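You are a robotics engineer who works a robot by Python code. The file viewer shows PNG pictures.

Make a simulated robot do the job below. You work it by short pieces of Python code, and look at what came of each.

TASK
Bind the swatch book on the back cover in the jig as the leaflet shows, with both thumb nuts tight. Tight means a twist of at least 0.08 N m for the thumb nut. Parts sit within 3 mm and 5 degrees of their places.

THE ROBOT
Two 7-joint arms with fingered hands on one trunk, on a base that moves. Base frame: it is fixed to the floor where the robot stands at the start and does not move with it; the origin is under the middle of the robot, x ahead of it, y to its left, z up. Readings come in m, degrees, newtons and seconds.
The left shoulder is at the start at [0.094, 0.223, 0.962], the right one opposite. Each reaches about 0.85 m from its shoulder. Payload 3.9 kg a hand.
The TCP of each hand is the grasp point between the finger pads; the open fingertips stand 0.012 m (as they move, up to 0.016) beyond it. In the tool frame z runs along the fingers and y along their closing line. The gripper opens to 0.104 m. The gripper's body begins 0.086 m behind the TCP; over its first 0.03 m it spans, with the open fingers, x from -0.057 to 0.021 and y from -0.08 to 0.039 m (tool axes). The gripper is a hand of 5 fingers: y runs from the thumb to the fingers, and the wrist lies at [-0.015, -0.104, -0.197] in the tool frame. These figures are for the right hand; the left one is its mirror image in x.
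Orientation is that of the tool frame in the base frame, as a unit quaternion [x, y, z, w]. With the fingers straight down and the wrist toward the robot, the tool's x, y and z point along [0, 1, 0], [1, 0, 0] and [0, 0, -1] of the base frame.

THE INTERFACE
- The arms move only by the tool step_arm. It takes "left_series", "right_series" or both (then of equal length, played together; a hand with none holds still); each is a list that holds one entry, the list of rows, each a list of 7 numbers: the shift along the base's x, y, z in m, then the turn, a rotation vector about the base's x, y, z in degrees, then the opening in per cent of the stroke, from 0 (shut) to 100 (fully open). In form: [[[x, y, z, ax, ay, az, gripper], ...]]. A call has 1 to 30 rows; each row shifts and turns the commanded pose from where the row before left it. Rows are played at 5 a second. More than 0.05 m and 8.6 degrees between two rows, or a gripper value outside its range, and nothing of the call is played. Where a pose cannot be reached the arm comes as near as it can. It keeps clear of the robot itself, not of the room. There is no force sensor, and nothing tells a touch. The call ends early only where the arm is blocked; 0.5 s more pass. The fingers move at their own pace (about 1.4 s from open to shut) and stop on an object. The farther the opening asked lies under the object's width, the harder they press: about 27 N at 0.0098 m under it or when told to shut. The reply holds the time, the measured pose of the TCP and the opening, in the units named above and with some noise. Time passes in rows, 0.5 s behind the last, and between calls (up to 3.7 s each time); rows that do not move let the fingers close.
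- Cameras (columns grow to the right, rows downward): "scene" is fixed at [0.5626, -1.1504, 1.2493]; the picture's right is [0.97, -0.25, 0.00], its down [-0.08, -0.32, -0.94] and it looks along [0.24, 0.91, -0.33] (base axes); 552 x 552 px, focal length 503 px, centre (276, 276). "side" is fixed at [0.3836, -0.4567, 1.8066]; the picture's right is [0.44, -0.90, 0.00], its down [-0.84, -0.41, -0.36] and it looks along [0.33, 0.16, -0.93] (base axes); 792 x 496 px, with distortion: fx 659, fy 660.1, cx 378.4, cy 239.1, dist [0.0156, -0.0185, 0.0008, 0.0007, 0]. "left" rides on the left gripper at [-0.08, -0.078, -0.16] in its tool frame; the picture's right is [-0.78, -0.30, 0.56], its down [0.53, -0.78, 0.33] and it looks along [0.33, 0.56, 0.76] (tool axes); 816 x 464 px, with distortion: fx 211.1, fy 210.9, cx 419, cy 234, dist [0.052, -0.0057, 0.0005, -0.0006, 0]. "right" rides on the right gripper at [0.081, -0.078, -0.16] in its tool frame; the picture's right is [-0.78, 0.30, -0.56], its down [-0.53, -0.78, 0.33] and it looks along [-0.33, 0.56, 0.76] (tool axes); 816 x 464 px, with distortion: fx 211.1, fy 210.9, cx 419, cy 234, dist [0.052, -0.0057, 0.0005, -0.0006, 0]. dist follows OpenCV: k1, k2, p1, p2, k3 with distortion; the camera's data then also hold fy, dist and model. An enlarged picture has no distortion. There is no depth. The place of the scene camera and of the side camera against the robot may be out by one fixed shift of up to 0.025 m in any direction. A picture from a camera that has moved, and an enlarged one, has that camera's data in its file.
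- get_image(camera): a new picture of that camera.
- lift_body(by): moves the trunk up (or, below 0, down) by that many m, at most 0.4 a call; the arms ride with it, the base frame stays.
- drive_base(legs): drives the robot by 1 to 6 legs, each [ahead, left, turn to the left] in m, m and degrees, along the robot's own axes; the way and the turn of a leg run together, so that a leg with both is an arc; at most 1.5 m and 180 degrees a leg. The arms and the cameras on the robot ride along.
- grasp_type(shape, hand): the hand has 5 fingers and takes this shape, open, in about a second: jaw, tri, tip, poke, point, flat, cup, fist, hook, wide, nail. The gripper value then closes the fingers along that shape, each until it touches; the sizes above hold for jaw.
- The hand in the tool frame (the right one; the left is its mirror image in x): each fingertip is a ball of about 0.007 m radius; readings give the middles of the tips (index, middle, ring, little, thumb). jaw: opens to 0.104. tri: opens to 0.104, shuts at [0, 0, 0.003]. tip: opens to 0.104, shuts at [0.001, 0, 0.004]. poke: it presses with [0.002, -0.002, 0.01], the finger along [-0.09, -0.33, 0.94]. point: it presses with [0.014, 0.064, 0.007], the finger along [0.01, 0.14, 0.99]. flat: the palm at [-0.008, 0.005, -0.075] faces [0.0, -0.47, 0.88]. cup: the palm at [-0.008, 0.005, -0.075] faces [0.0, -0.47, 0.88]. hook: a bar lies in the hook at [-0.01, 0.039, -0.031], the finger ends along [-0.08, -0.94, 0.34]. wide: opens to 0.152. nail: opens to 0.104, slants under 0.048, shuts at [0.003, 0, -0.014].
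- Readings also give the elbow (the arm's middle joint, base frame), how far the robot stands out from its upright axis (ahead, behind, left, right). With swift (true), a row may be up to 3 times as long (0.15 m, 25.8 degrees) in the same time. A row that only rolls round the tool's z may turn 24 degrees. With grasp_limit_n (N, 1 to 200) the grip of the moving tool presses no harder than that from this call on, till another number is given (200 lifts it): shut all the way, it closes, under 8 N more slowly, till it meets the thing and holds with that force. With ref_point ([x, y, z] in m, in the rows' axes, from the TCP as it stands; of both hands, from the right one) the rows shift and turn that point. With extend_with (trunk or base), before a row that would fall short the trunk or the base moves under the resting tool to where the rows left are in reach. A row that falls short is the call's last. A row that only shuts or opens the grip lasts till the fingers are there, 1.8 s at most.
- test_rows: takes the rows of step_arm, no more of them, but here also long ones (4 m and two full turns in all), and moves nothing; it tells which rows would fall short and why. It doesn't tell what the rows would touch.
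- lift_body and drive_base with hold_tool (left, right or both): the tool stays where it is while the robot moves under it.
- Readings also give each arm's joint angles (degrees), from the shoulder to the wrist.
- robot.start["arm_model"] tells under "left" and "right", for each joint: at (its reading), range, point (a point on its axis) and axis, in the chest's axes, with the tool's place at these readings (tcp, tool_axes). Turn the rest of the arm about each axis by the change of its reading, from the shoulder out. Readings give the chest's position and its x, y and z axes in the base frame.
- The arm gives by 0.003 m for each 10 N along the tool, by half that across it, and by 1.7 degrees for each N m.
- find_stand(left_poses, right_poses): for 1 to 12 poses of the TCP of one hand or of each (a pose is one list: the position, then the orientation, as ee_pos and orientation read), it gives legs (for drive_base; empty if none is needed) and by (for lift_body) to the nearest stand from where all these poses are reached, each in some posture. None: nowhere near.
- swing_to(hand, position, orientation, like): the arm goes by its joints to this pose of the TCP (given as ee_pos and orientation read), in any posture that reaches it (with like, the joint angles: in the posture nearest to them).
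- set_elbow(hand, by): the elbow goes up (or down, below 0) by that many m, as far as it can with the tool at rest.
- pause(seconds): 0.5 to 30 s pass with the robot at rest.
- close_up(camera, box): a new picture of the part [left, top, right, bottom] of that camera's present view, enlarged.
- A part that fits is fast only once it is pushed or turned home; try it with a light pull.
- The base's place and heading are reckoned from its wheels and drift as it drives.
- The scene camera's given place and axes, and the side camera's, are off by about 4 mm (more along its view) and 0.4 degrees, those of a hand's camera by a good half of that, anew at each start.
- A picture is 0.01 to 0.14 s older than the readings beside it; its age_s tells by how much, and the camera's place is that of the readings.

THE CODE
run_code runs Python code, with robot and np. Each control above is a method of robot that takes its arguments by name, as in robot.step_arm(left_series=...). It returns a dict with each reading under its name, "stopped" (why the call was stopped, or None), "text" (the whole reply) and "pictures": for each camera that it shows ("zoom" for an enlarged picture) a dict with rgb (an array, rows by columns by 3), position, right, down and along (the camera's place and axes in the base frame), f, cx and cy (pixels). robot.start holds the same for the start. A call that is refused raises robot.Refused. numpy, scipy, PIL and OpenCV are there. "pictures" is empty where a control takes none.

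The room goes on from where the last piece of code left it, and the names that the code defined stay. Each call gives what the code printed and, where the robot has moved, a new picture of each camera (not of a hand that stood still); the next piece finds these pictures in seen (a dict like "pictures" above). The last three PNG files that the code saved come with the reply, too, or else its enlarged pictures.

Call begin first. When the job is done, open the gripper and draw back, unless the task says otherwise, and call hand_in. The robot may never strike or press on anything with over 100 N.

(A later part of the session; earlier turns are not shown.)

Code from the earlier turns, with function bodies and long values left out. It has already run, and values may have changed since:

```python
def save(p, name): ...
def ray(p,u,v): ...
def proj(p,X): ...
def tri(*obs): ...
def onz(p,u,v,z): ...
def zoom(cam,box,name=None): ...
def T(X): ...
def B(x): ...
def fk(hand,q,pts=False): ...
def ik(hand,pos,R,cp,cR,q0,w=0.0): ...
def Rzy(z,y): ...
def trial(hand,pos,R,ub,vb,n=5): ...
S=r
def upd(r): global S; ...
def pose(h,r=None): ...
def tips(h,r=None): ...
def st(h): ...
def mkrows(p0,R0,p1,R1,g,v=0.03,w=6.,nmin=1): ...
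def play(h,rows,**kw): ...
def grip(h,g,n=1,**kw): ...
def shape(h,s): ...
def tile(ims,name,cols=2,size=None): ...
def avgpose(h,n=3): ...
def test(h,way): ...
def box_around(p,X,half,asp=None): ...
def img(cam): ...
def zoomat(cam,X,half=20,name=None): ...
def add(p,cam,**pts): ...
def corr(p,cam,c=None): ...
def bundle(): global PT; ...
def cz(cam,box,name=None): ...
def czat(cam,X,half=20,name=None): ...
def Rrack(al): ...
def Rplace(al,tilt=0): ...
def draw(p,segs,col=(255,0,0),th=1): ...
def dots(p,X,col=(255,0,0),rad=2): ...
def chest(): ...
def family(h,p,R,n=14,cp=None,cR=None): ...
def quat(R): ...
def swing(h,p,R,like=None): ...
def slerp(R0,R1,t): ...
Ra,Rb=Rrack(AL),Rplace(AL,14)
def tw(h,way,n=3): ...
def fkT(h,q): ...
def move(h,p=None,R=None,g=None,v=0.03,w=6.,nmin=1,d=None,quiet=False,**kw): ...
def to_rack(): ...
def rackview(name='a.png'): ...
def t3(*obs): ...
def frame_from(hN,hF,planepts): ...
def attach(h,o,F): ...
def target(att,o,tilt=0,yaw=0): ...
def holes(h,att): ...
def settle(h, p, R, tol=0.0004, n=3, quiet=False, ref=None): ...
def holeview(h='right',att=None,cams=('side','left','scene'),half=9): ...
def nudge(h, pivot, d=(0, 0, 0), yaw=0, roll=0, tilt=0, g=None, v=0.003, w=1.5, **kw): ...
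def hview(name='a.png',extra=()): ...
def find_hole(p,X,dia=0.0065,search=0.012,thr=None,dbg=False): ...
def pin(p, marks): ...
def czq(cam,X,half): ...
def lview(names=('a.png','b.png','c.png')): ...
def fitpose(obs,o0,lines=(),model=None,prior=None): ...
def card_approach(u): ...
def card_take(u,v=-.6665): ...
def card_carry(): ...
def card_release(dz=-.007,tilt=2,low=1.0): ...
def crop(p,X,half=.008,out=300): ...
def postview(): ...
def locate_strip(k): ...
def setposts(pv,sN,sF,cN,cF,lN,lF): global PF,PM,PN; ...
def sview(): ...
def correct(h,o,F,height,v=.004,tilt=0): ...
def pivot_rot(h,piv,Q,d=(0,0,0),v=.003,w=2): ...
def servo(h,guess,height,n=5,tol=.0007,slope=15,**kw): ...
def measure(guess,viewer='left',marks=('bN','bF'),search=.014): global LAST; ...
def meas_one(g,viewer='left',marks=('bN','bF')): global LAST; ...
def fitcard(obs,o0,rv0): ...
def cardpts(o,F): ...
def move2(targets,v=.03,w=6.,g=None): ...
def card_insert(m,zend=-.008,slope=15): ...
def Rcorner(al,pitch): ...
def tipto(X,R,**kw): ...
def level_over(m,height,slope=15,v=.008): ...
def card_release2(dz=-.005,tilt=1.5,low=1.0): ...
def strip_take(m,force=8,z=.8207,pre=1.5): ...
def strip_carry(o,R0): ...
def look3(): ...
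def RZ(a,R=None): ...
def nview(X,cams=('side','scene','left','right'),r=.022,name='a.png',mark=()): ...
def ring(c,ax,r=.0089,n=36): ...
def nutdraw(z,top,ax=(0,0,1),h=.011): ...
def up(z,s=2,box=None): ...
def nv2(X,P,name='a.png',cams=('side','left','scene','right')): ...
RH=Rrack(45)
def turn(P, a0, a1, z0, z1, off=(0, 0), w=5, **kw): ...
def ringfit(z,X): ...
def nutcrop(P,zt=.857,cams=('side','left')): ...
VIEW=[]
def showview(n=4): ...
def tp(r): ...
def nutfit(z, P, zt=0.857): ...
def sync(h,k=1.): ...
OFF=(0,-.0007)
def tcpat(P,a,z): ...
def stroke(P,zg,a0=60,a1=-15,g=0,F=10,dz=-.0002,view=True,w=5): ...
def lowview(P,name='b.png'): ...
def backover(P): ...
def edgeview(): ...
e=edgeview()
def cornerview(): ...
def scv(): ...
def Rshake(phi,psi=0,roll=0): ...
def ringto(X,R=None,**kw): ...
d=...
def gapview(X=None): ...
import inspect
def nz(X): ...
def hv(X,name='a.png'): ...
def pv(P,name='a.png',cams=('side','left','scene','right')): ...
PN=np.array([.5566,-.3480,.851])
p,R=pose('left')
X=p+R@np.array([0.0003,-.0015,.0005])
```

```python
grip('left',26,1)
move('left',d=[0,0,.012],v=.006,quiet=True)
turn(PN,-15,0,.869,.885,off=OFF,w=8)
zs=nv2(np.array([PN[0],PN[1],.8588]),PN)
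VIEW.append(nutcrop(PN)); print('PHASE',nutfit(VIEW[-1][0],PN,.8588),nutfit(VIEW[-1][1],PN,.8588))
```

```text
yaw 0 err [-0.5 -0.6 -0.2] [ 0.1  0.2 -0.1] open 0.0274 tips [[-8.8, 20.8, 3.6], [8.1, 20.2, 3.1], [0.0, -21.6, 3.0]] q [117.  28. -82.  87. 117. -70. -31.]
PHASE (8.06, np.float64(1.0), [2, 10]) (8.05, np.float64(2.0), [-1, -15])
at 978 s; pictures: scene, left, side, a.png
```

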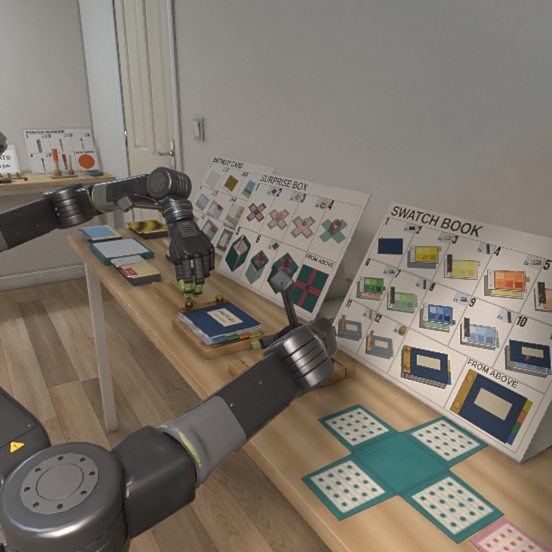

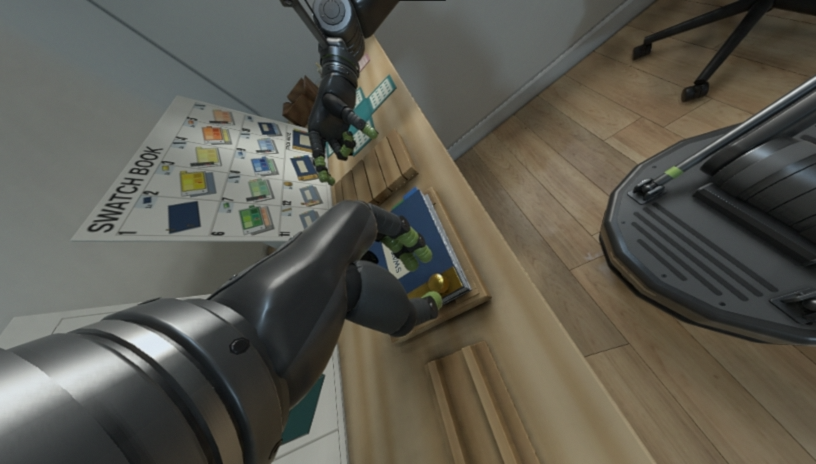

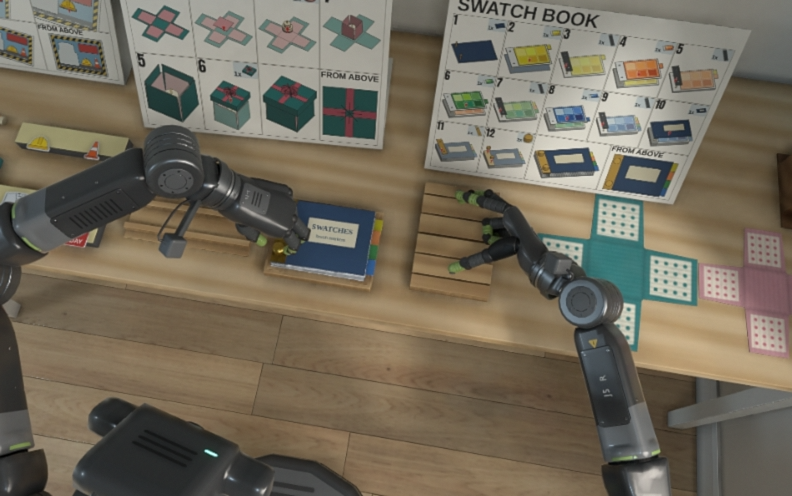

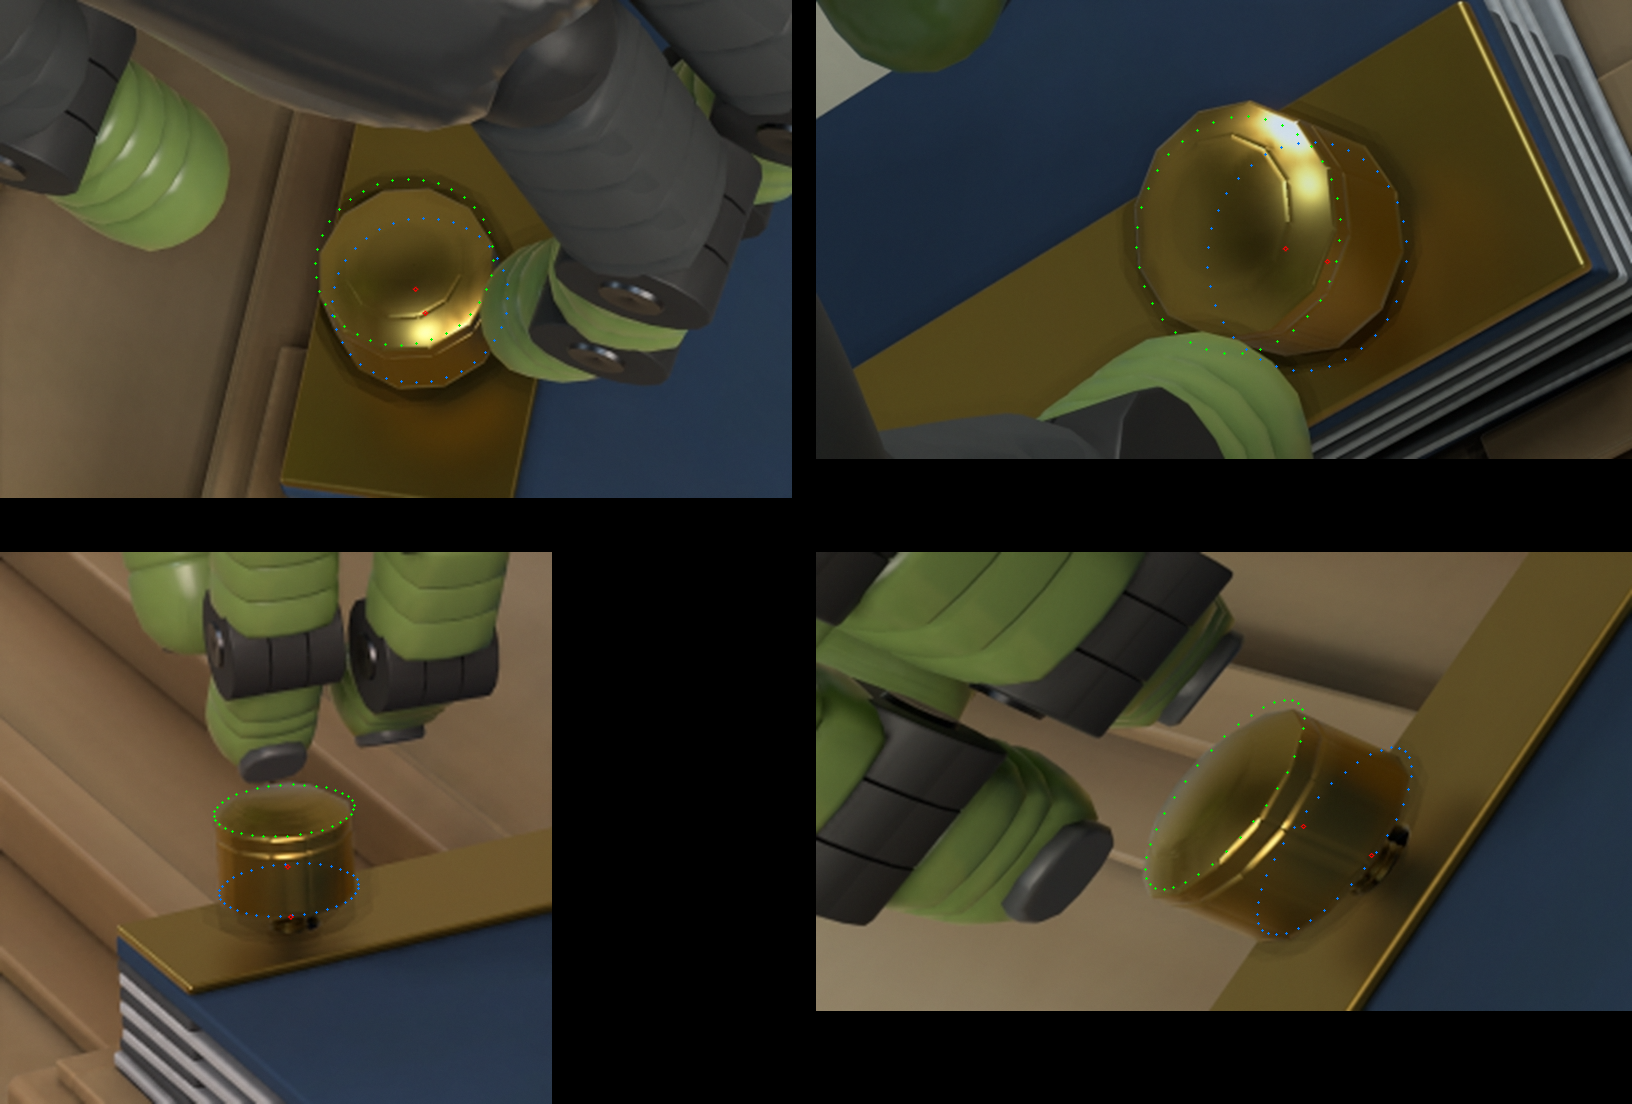

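```python
PN=np.array([.5560,-.3484,.851])
move('right',[.60,-.56,.90],RH,v=.04)
grip('right',5,1,grasp_limit_n=20)
move('right',[.592,-.445,.875],RH,v=.03)
print(tips('right'))
for z in (.862,.859,.8565):
    move('right',[.592,-.445,z],RH,v=.005); print(np.round(tips('right')[[0,1,4]],4).tolist())
z=scv(); save(z,'a.png')
```

```text
right at [ 0.6007 -0.5599  0.9002] err mm [0.7 0.1 0.2] deg [-0.3  0.1  0.2] open 0.1039 q [ 100.   68.  -69.  106.  -83.   49. -127.]
right at [ 0.5931 -0.4445  0.8753] err mm [1.1 0.5 0.3] deg [-0.3  0.1  0.2] open 0.0057 q [ 102.   55.  -75.  114. -106.   48. -100.]
[[ 0.6031 -0.4352  0.8788]
 [ 0.6027 -0.4484  0.8674]
 [ 0.5867 -0.5017  0.8964]
 [ 0.5859 -0.5134  0.8934]
 [ 0.583  -0.4426  0.8729]]
right at [ 0.5932 -0.4449  0.8616] err mm [ 1.2  0.1 -0.4] deg [-0.3  0.1  0.2] open 0.0057 q [ 101.   56.  -75.  115. -107.   47. -100.]
[[0.6032, -0.4356, 0.8651], [0.6028, -0.4488, 0.8537], [0.5831, -0.443, 0.8592]]
right at [ 0.5928 -0.4475  0.8577] err mm [ 0.8 -2.5 -1.3] deg [-0.3  0.1  0.2] open 0.0057 q [ 100.   56.  -75.  115. -108.   46. -100.]
[[0.6028, -0.4381, 0.8612], [0.6024, -0.4514, 0.8498], [0.5827, -0.4455, 0.8553]]
right at [ 0.5938 -0.4466  0.8589] err mm [ 1.8 -1.6  2.4] deg [-0.1 -0.   0.1] open 0.0059 q [ 100.   56.  -75.  115. -108.   46. -100.]
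[[0.6038, -0.4373, 0.8625], [0.6033, -0.4512, 0.8509], [0.5837, -0.4447, 0.8565]]
at 987 s; pictures: scene, right, side, a.png
```

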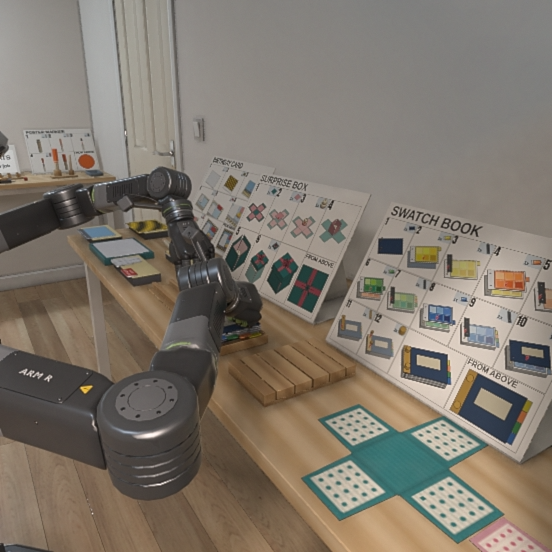

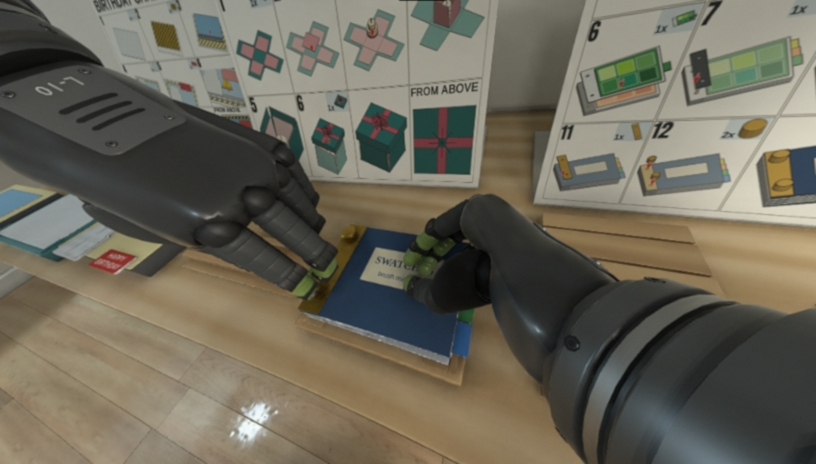

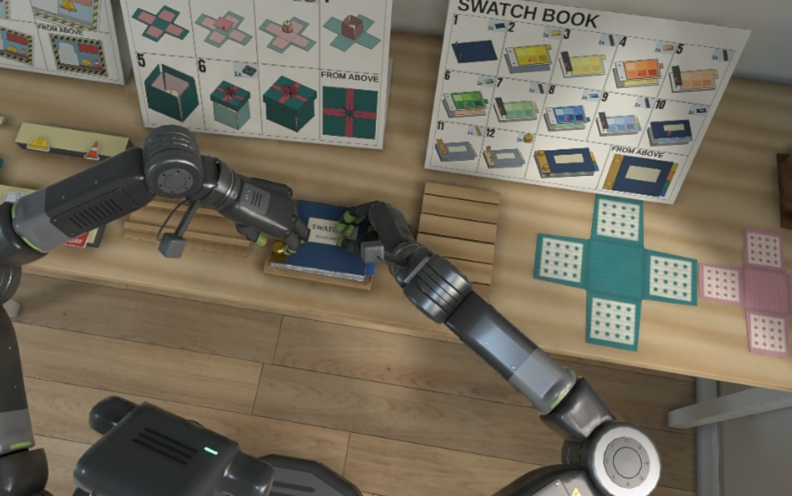

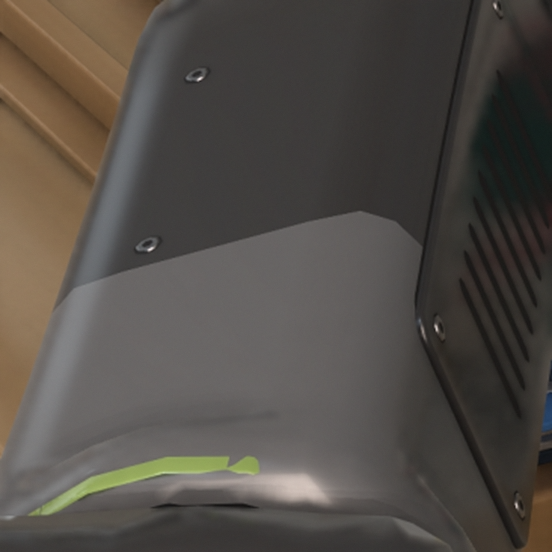

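```python
move('right',[.592,-.445,.855],RH,v=.004)
def rv():
    return czat('right',[PN+[.015,0,.012],PN+[-.035,.02,-.03],PN+[-.035,-.03,-.03],PN+[0,.02,.012]],2)
a=rv()
for i in range(2): stroke(PN,.8585)
b=rv(); tile([a,b],'b.png'); showview(3)
```

```text
right at [ 0.5939 -0.4465  0.8587] err mm [ 1.9 -1.5  3.7] deg [-0.1 -0.3  0.1] open 0.0056 q [ 100.   56.  -75.  115. -108.   46. -100.]
pre [-0.9  0.3  0. ] closed (0.0098, [[-8.9, 10.1, 4.0], [9.5, 10.5, 2.7], [-0.1, -12.7, 3.5]])
yaw -15 err [-0.   0.6  0.5] [-0.2 -0.2 -0.1] open 0.0084 tips [[-8.1, 9.2, 3.6], [9.5, 10.5, 2.7], [-0.3, -10.6, 2.2]] q [114.  25. -83.  81. 122. -76. -49.]
    PHASE (8.29, np.float64(18.0), [-4, -6]) (7.28, np.float64(17.0), [0, -8])
pre [-0.7 -0.3  1. ] closed (0.0105, [[-9.8, 10.0, 3.5], [9.1, 10.9, 3.6], [0.1, -13.6, 2.4]])
yaw -15 err [0.2 0.5 1.1] [-0.3  0.1  0.3] open 0.0099 tips [[-9.0, 10.3, 5.3], [9.2, 11.0, 4.2], [0.1, -13.6, 2.4]] q [115.  25. -84.  81. 124. -75. -49.]
    PHASE (8.18, np.float64(24.0), [-3, -3]) (8.28, np.float64(23.0), [-17, 5])
at 1013 s; pictures: scene, side, b.png, a.png
```

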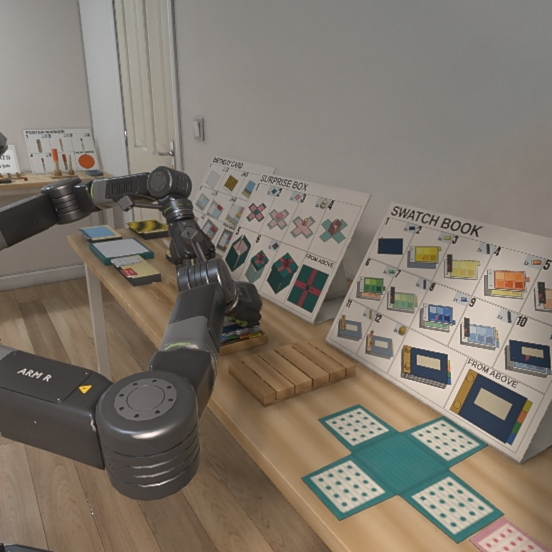

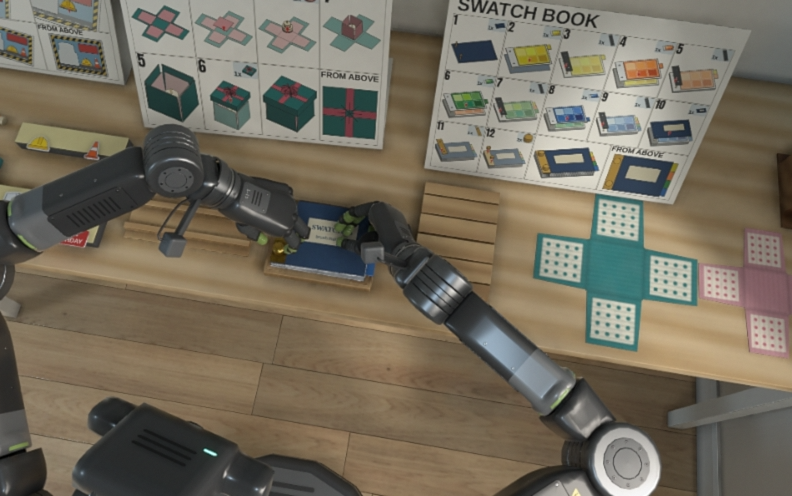

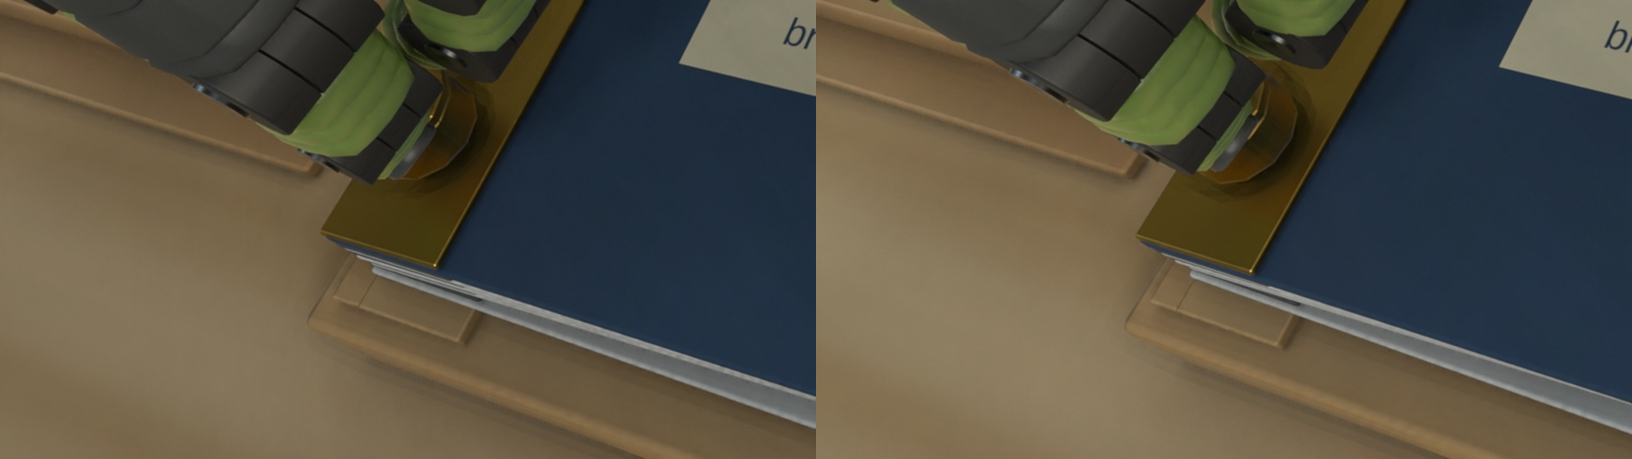

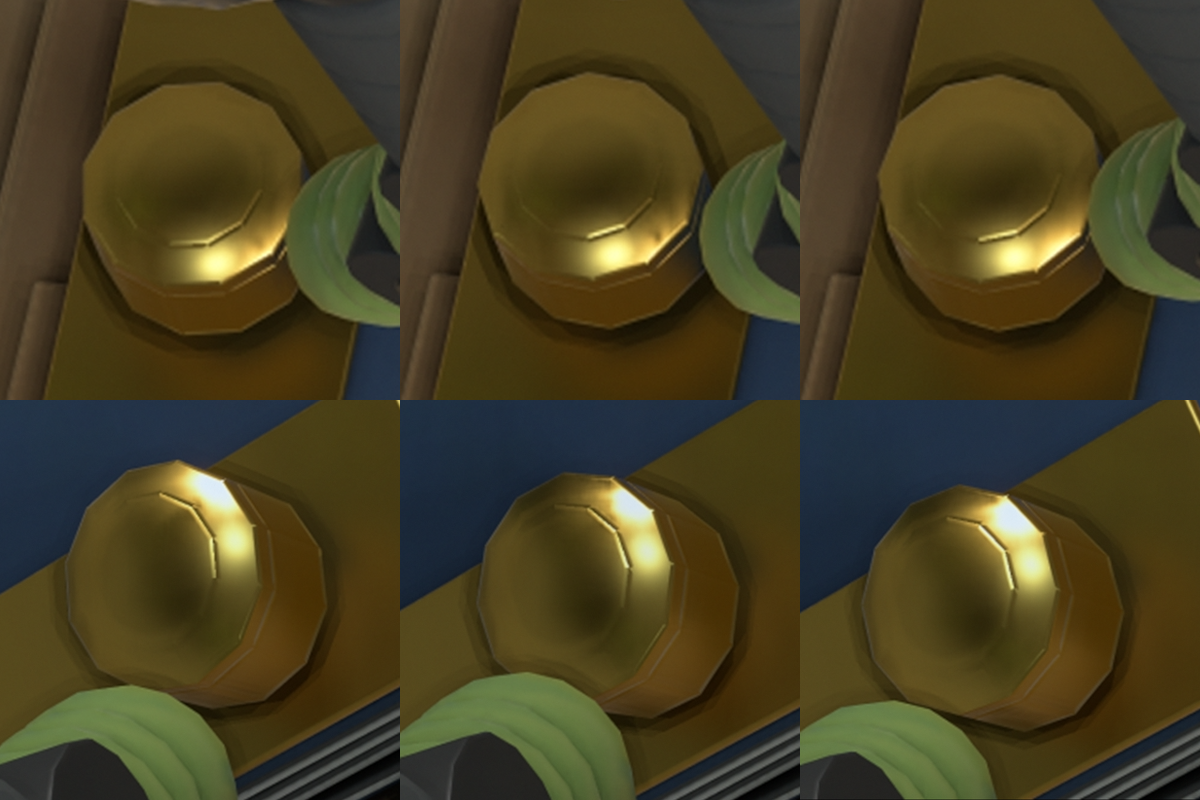

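```python
for i in range(6): stroke(PN,.8583-.00012*i)
b=rv(); save(b,'b.png'); showview(4)
```

```text
pre [ 0.1 -1.5 -1.1] closed (0.0089, [[-8.9, 11.3, 4.0], [8.5, 10.4, 4.5], [0.2, -14.2, 3.1]])
yaw -15 err [ 0.2 -0.6 -2.5] [-0.2  0.3 -0.2] open 0.0076 tips [[-7.4, 9.1, 3.3], [9.6, 8.6, 3.1], [-0.7, -11.5, 2.7]] q [115.  25. -86.  81. 124. -74. -50.]
    PHASE (8.25, np.float64(21.0), [-2, -5]) (7.75, np.float64(23.0), [-9, -2])
pre [ 1.  -0.4 -0.2] closed (0.0098, [[-8.4, 12.6, 3.4], [8.7, 10.9, 4.3], [-0.4, -14.0, 2.7]])
yaw -15 err [ 1.9  1.2 -0.6] [-0.4 -0.1 -0.1] open 0.0086 tips [[-9.0, 11.3, 2.9], [9.9, 10.0, 4.6], [0.9, -13.6, 3.5]] q [117.  25. -87.  81. 126. -73. -51.]
    PHASE (8.08, np.float64(3.0), [-3, -2]) (8.46, np.float64(5.0), [-5, -26])
pre [ 0.9 -1.4  0.6] closed (0.0135, [[-9.6, 10.0, 4.6], [7.7, 11.6, 3.1], [0.3, -16.2, 1.7]])
yaw -15 err [ 1.3 -0.8  0.8] [-0.3 -0.  -0.1] open 0.0108 tips [[-7.8, 10.3, 4.1], [9.2, 10.8, 2.8], [-0.3, -15.5, 2.6]] q [118.  25. -88.  81. 126. -73. -51.]
    PHASE (8.24, np.float64(12.0), [-4, -4]) (8.24, np.float64(11.0), [-4, -24])
pre [-0.2 -0.2  1.4] closed (0.0112, [[-8.6, 11.1, 4.3], [8.9, 11.9, 3.1], [-1.1, -14.3, 3.8]])
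yaw -15 err [-0.1  0.5  1.4] [-0.4 -0.  -0.1] open 0.0106 tips [[-8.6, 11.1, 4.3], [9.1, 11.4, 3.4], [1.4, -14.0, 2.8]] q [118.  25. -89.  81. 128. -72. -52.]
    PHASE (8.2, np.float64(21.0), [-2, -1]) (7.72, np.float64(21.0), [-3, -7])
pre [-0.5  0.2  0.2] closed (0.01, [[-9.2, 11.6, 3.7], [9.2, 10.6, 4.0], [-0.2, -13.5, 3.4]])
yaw -15 err [ 0.4  0.4 -0. ] [-0.4 -0.1 -0.1] open 0.0097 tips [[-9.4, 10.6, 4.7], [9.2, 10.6, 4.0], [0.5, -12.7, 3.5]] q [117.  25. -90.  81. 127. -72. -52.]
    PHASE (8.13, np.float64(8.0), [-2, 0]) (7.84, np.float64(8.0), [-2, -10])
pre [0.3 1.5 0.3] closed (0.01, [[-9.6, 12.3, 4.3], [8.4, 11.0, 3.6], [-0.6, -14.5, 3.3]])
yaw -15 err [ 1.4  0.4 -0.8] [-0.4  0.1 -0.1] open 0.0082 tips [[-9.0, 10.8, 3.4], [8.9, 10.0, 3.7], [0.1, -12.5, 2.6]] q [120.  25. -92.  81. 130. -71. -53.]
    PHASE (8.13, np.float64(14.0), [-2, 1]) (7.99, np.float64(14.0), [0, -8])
at 1084 s; pictures: scene, side, b.png, a.png
```

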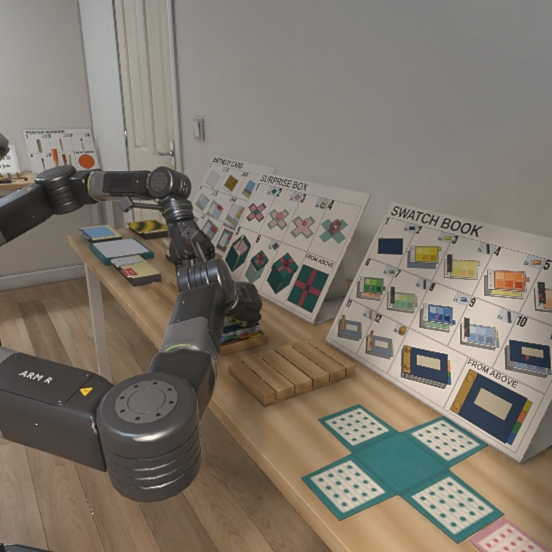

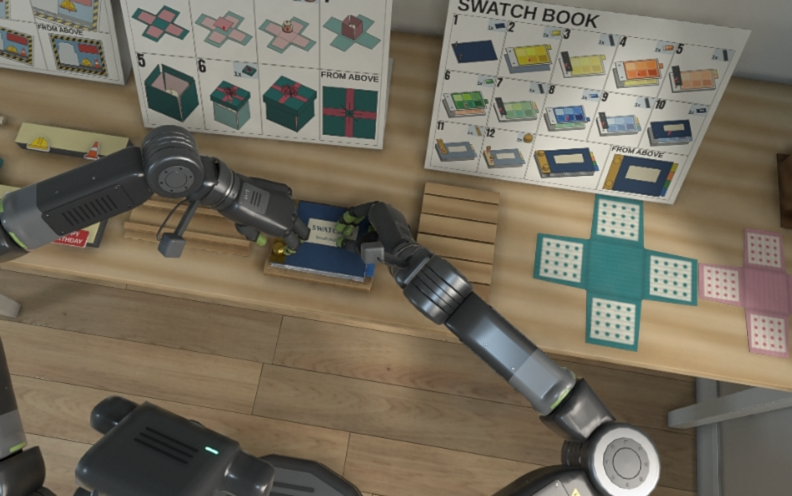

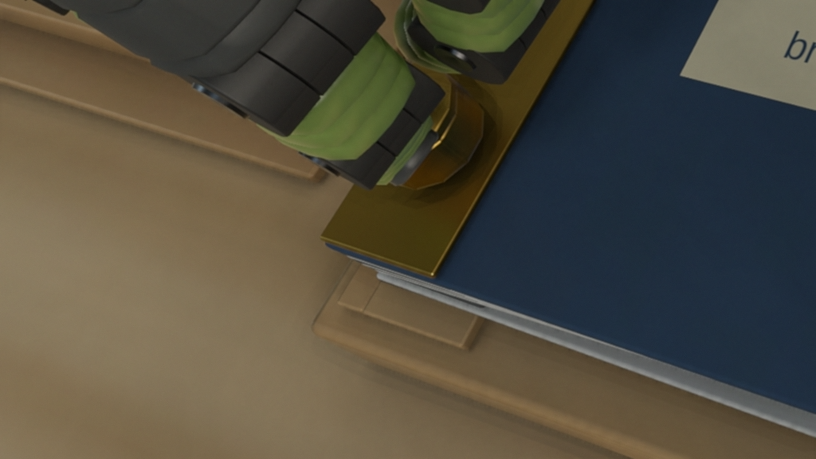

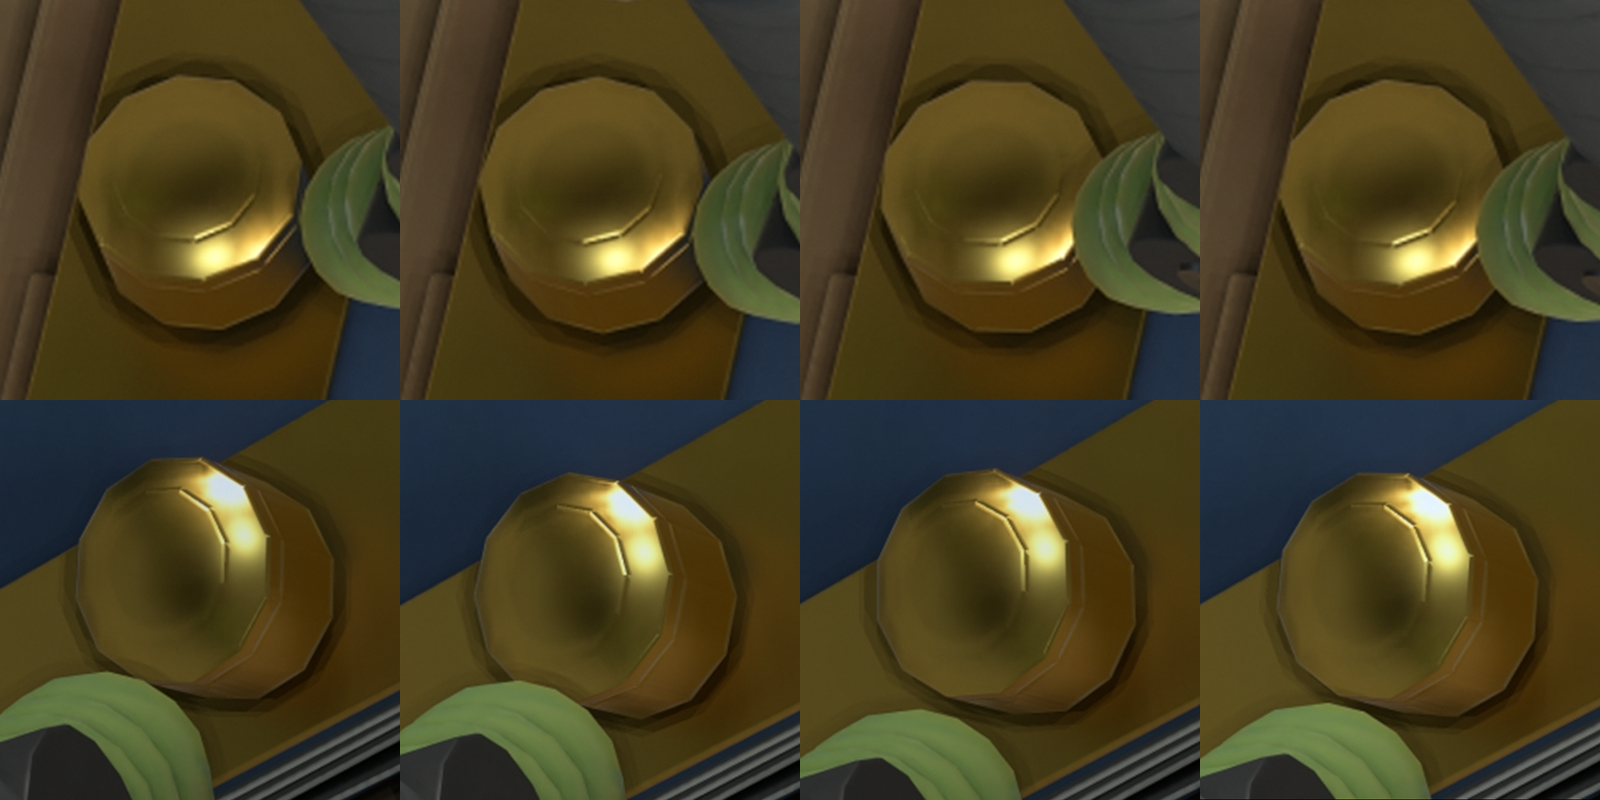

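```python
for i in range(6): stroke(PN,.8576-.00012*i)
b=rv(); save(b,'b.png'); showview(4)
```

```text
pre [-1.4  1.3 -0.2] closed (0.0089, [[-8.2, 10.9, 3.8], [8.2, 12.4, 4.2], [-0.1, -13.4, 2.5]])
yaw -15 err [ 1.4  1.1 -0.3] [-0.6  0.  -0.1] open 0.008 tips [[-9.0, 6.4, 2.6], [8.2, 11.7, 3.2], [-0.6, -10.1, 1.8]] q [120.  25. -92.  81. 130. -70. -53.]
    PHASE (8.18, np.float64(28.0), [-2, 1]) (8.36, np.float64(28.0), [-3, 0])
pre [-0.1 -0.6 -0.8] closed (0.0113, [[-8.2, 10.8, 4.4], [8.9, 11.5, 3.2], [-0.3, -15.3, 2.7]])
yaw -15 err [-0.2 -1.   0.1] [-0.1  0.  -0.1] open 0.0119 tips [[-8.8, 9.7, 4.5], [8.9, 11.5, 3.2], [-0.5, -14.4, 2.0]] q [121.  25. -93.  81. 130. -70. -53.]
    PHASE (8.19, np.float64(5.0), [-1, 3]) (8.12, np.float64(6.0), [-5, -5])
pre [-0.6 -0.1 -0.7] closed (0.0067, [[-8.9, 10.2, 4.3], [8.7, 11.2, 4.3], [0.1, -12.9, 2.5]])
yaw -15 err [0.8 0.4 1.3] [-0.8 -0.1 -0.2] open 0.0061 tips [[-9.9, 5.9, 2.7], [8.7, 11.2, 4.3], [0.0, -9.5, 3.2]] q [120.  26. -93.  81. 130. -70. -53.]
    PHASE (8.17, np.float64(25.0), [-1, 3]) (8.15, np.float64(24.0), [2, -11])
pre [-1.1 -1.3  0.7] closed (0.0092, [[-8.7, 9.5, 4.9], [8.0, 12.1, 2.6], [0.2, -13.5, 3.1]])
yaw -15 err [-0.4 -1.1  0.7] [-0.4 -0.1 -0.4] open 0.005 tips [[-8.9, 5.3, 2.9], [8.7, 10.6, 3.7], [-1.0, -10.2, 3.5]] q [120.  25. -93.  81. 130. -70. -54.]
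    PHASE (8.22, np.float64(29.0), [0, 2]) (8.25, np.float64(0.0), [2, 4])
pre [-2.3 -1.3 -0.6] closed (0.0086, [[-9.1, 8.5, 4.1], [8.1, 11.9, 3.1], [-0.2, -12.1, 2.5]])
yaw -15 err [-0.3 -0.1  0.3] [-0.5 -0.1  0.1] open 0.0043 tips [[-7.7, 5.3, 4.1], [8.4, 11.3, 4.0], [-0.7, -9.6, 2.0]] q [118.  26. -91.  81. 128. -71. -53.]
    PHASE (8.09, np.float64(10.0), [0, 5]) (7.89, np.float64(10.0), [-2, -14])
pre [-1.3 -1.8 -1.6] closed (0.0105, [[-7.4, 12.0, 3.3], [9.5, 12.0, 3.8], [-0.5, -12.9, 2.8]])
yaw -15 err [ 0.7 -0.1 -0.1] [-0.2 -0.4 -0.1] open 0.0109 tips [[-9.1, 10.9, 2.5], [9.8, 9.8, 4.9], [-0.5, -12.9, 2.8]] q [120.  25. -93.  82. 130. -70. -53.]
    PHASE (8.25, np.float64(19.0), [1, 6]) (7.57, np.float64(20.0), [-1, -3])
at 1154 s; pictures: scene, side, b.png, a.png
```

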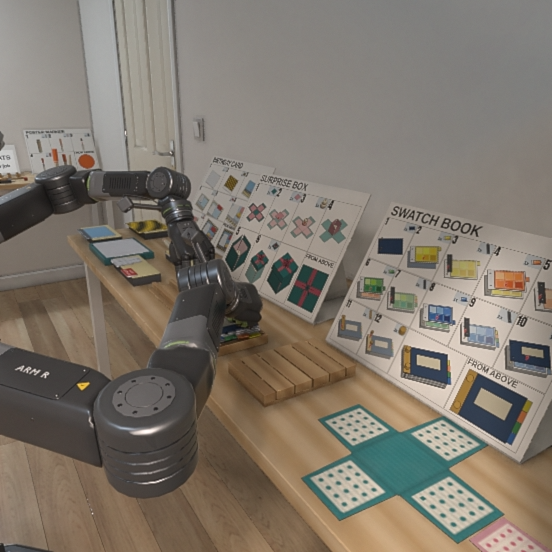

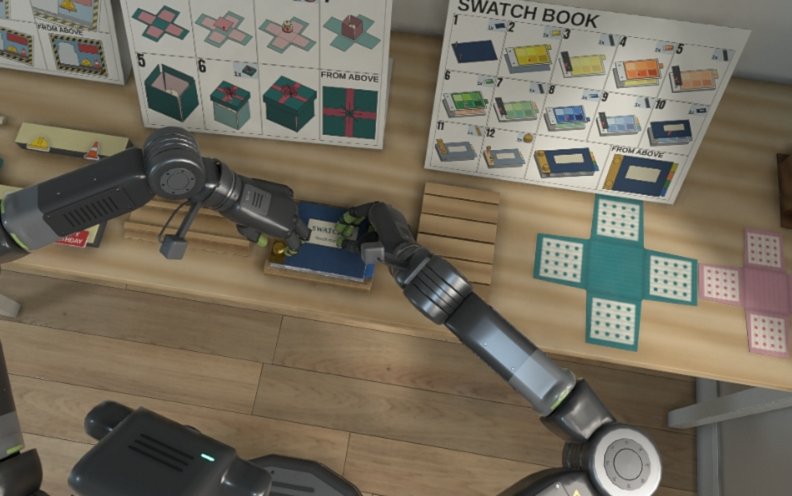

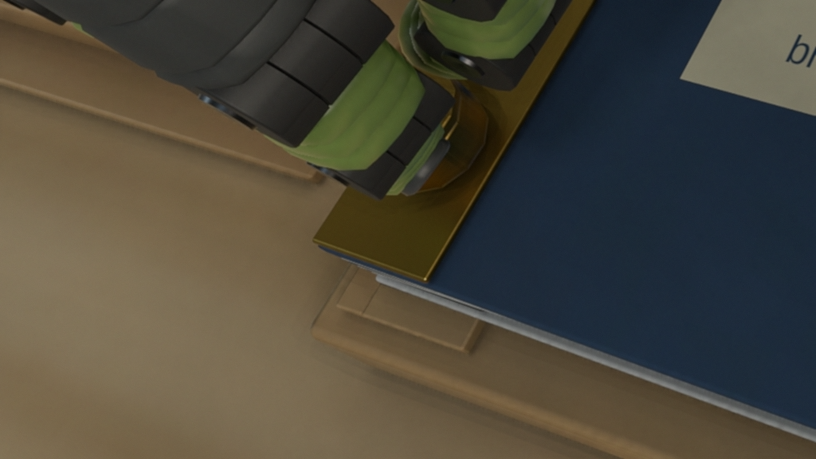

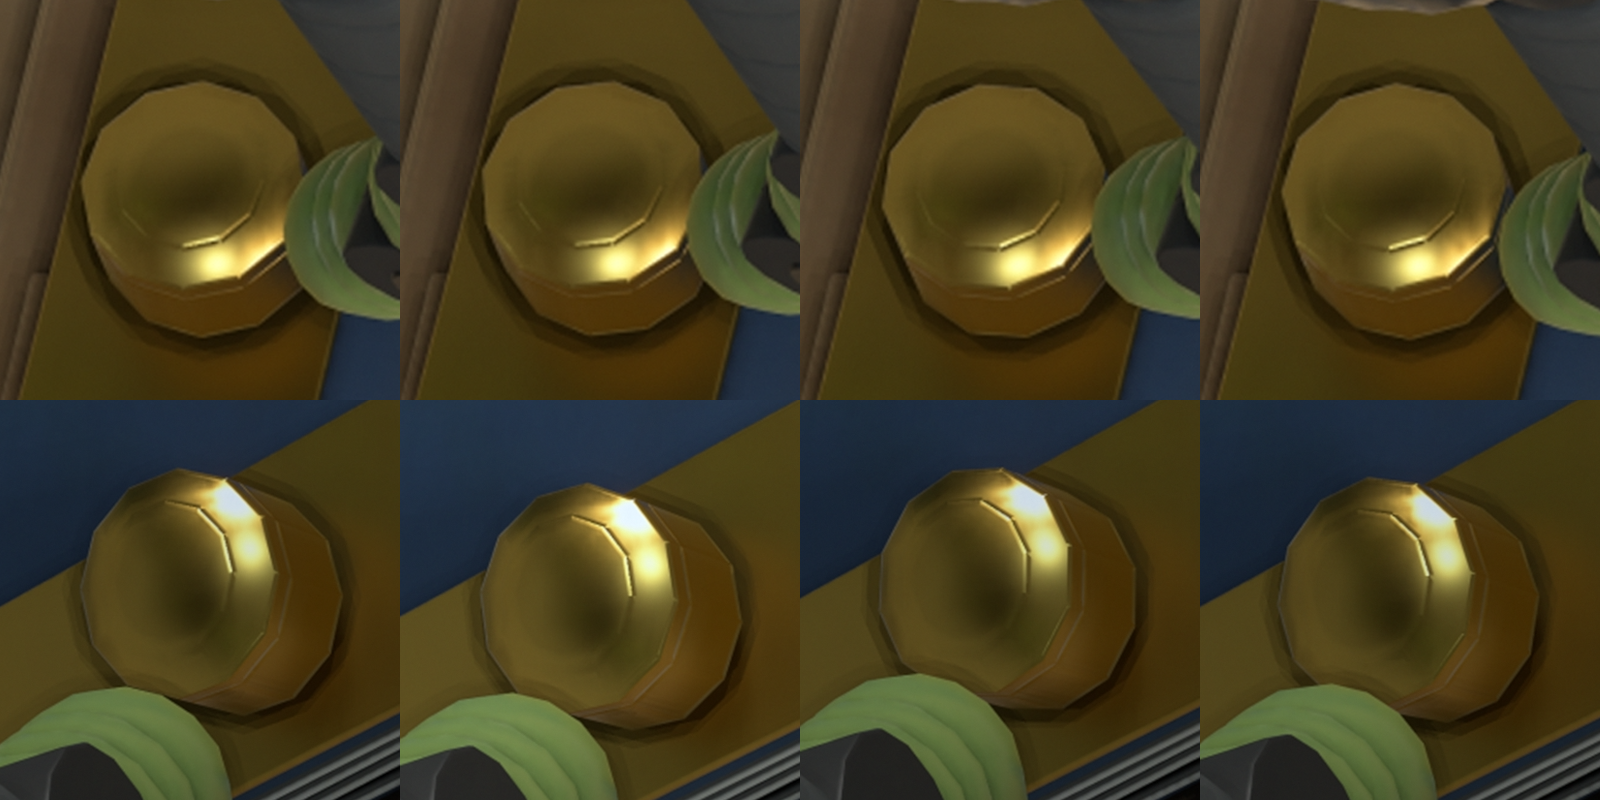

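```python
move('right',[.592,-.447,.875],RH,v=.01)
move('right',[.60,-.58,.90],RH,v=.04)
move('right',[.62,-.62,.875],Ra,v=.04)
z=lowview(PN,'b.png')
c=czat('side',[np.array([.52,-.32,.82]),np.array([.66,-.51,.82]),np.array([.66,-.32,.85]),np.array([.52,-.51,.85])],2,'c.png')
s=scv(); save(s,'a.png')
```

```text
right at [ 0.5929 -0.4478  0.8761] err mm [ 0.9 -0.8  1.1] deg [-0.2  0.1  0.1] open 0.0056 q [ 101.   56.  -75.  114. -106.   47. -101.]
right at [ 0.6001 -0.5801  0.9008] err mm [ 0.1 -0.1  0.8] deg [-0.1  0.1  0.3] open 0.0054 q [  99.   70.  -68.  105.  -80.   50. -132.]
right at [ 0.6202 -0.6199  0.8764] err mm [0.2 0.1 1.4] deg [0.1 0.2 0.5] open 0.0054 q [  81.   72.  -61.   93.  -48.   40. -160.]
at 1160 s; pictures: scene, right, left, side, b.png, c.png, a.png
```

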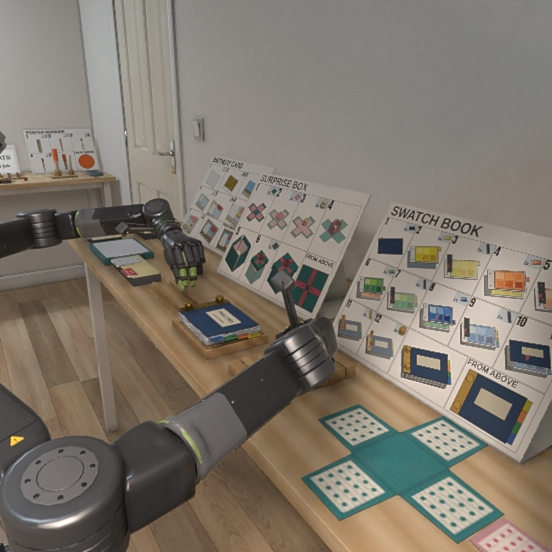

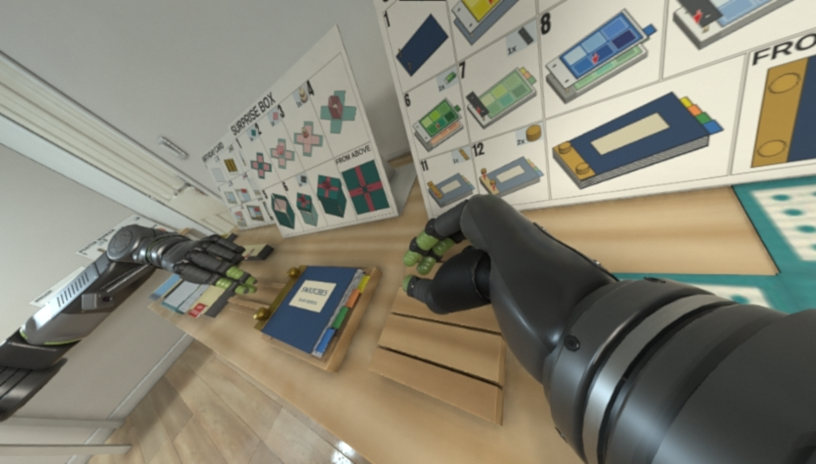

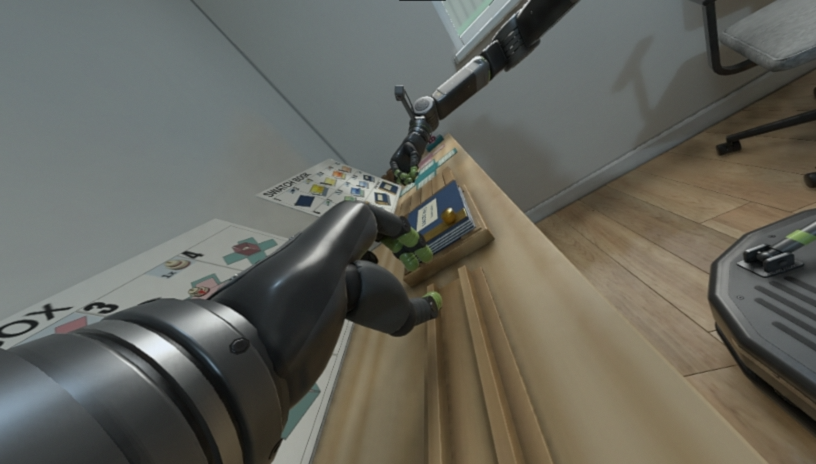

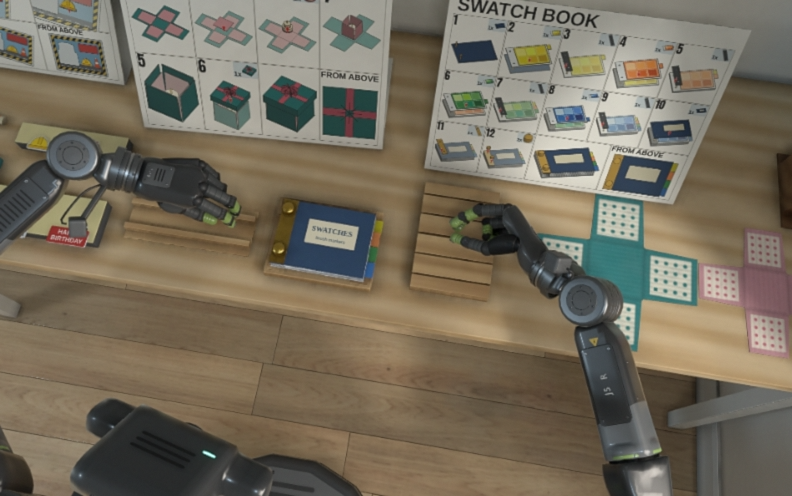

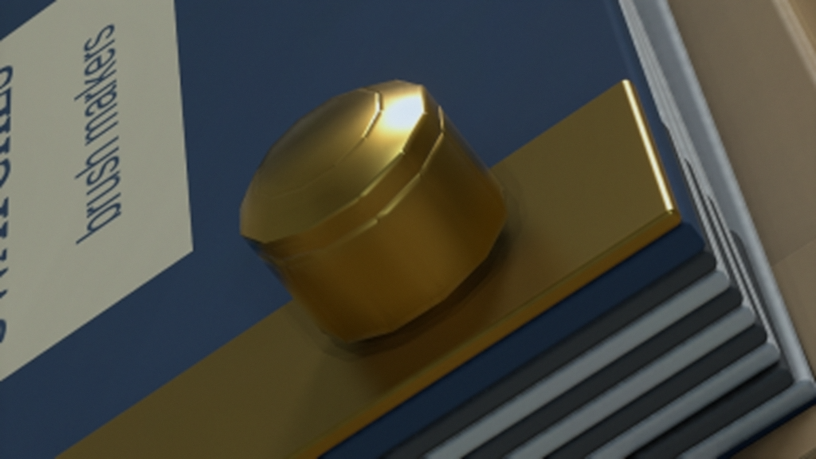

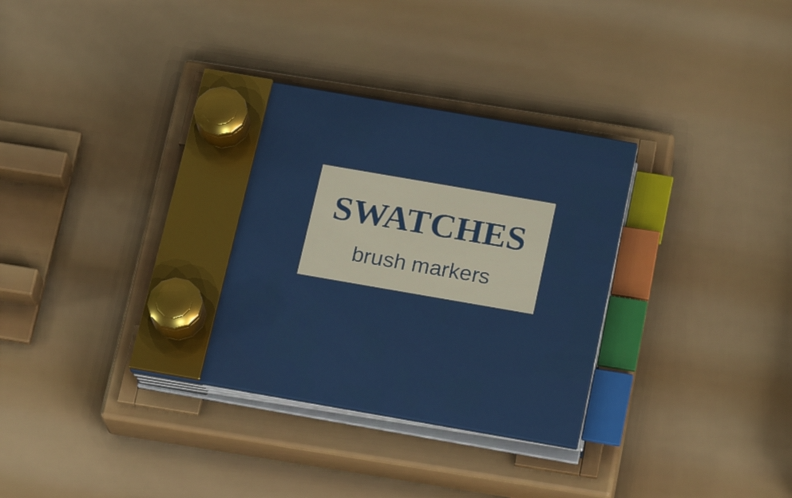

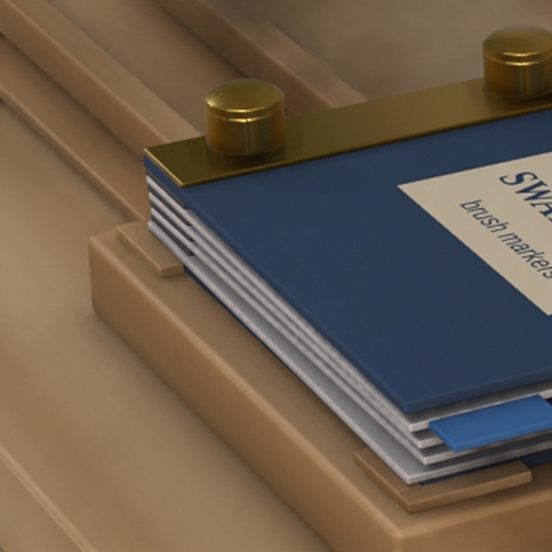

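```python
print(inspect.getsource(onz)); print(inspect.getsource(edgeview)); print(PT)
def tz(z,uv,zz): return T(onz(z,uv,zz))
for n,uv,zz in (('cover FR',(637,143),.8415),('cover NR',(578,448),.8415),('strip FL',(204,69),.8433),('strip FR',(272,79),.8433),('strip NL',(130,368),.8433),('strip NR',(200,378),.8433),('nutF',(221,108),.8545),('nutN',(174,301),.8555),('yellow NR',(579,463),.825)):
    print(n,np.round(tz(c,uv,zz),4))
a=czat('side',[np.array([.527,-.465,.82]),np.array([.555,-.505,.84])],1)
b=czat('side',[np.array([.627,-.465,.82]),np.array([.66,-.505,.84])],1)
d=czat('scene',[np.array([.527,-.475,.815]),np.array([.555,-.495,.845])],1)
e=czat('scene',[np.array([.63,-.475,.815]),np.array([.66,-.495,.845])],1)
tile([a,b,d,e],'a.png')
```

```text
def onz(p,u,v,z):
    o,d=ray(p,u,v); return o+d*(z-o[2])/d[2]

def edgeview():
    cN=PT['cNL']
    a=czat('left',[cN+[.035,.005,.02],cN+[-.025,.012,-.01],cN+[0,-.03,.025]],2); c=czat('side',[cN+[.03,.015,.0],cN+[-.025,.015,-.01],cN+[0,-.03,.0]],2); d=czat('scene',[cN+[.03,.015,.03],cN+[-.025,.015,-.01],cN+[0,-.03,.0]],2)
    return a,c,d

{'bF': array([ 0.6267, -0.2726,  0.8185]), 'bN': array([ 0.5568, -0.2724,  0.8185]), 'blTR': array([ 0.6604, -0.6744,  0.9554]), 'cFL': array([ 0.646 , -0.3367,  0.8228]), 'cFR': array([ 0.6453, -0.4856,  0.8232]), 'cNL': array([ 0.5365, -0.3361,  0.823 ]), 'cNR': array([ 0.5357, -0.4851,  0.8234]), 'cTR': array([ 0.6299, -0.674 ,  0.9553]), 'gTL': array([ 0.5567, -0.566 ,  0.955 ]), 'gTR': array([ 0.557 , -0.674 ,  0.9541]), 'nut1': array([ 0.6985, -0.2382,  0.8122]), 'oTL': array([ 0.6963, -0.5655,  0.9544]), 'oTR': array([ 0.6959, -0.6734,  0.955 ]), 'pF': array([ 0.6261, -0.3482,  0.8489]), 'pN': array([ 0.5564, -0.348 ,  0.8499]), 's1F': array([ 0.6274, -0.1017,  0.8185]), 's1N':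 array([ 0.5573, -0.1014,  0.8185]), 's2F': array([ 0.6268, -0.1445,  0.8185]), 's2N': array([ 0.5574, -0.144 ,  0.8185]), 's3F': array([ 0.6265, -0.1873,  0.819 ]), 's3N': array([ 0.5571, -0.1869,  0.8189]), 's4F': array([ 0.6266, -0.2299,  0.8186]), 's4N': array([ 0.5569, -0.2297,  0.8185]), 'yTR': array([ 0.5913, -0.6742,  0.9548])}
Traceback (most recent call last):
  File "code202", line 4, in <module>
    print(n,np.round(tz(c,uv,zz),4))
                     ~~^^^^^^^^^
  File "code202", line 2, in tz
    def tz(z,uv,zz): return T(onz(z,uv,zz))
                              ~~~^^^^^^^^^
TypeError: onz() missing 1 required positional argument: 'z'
at 1160 s; pictures: none, as the robot has not moved
```

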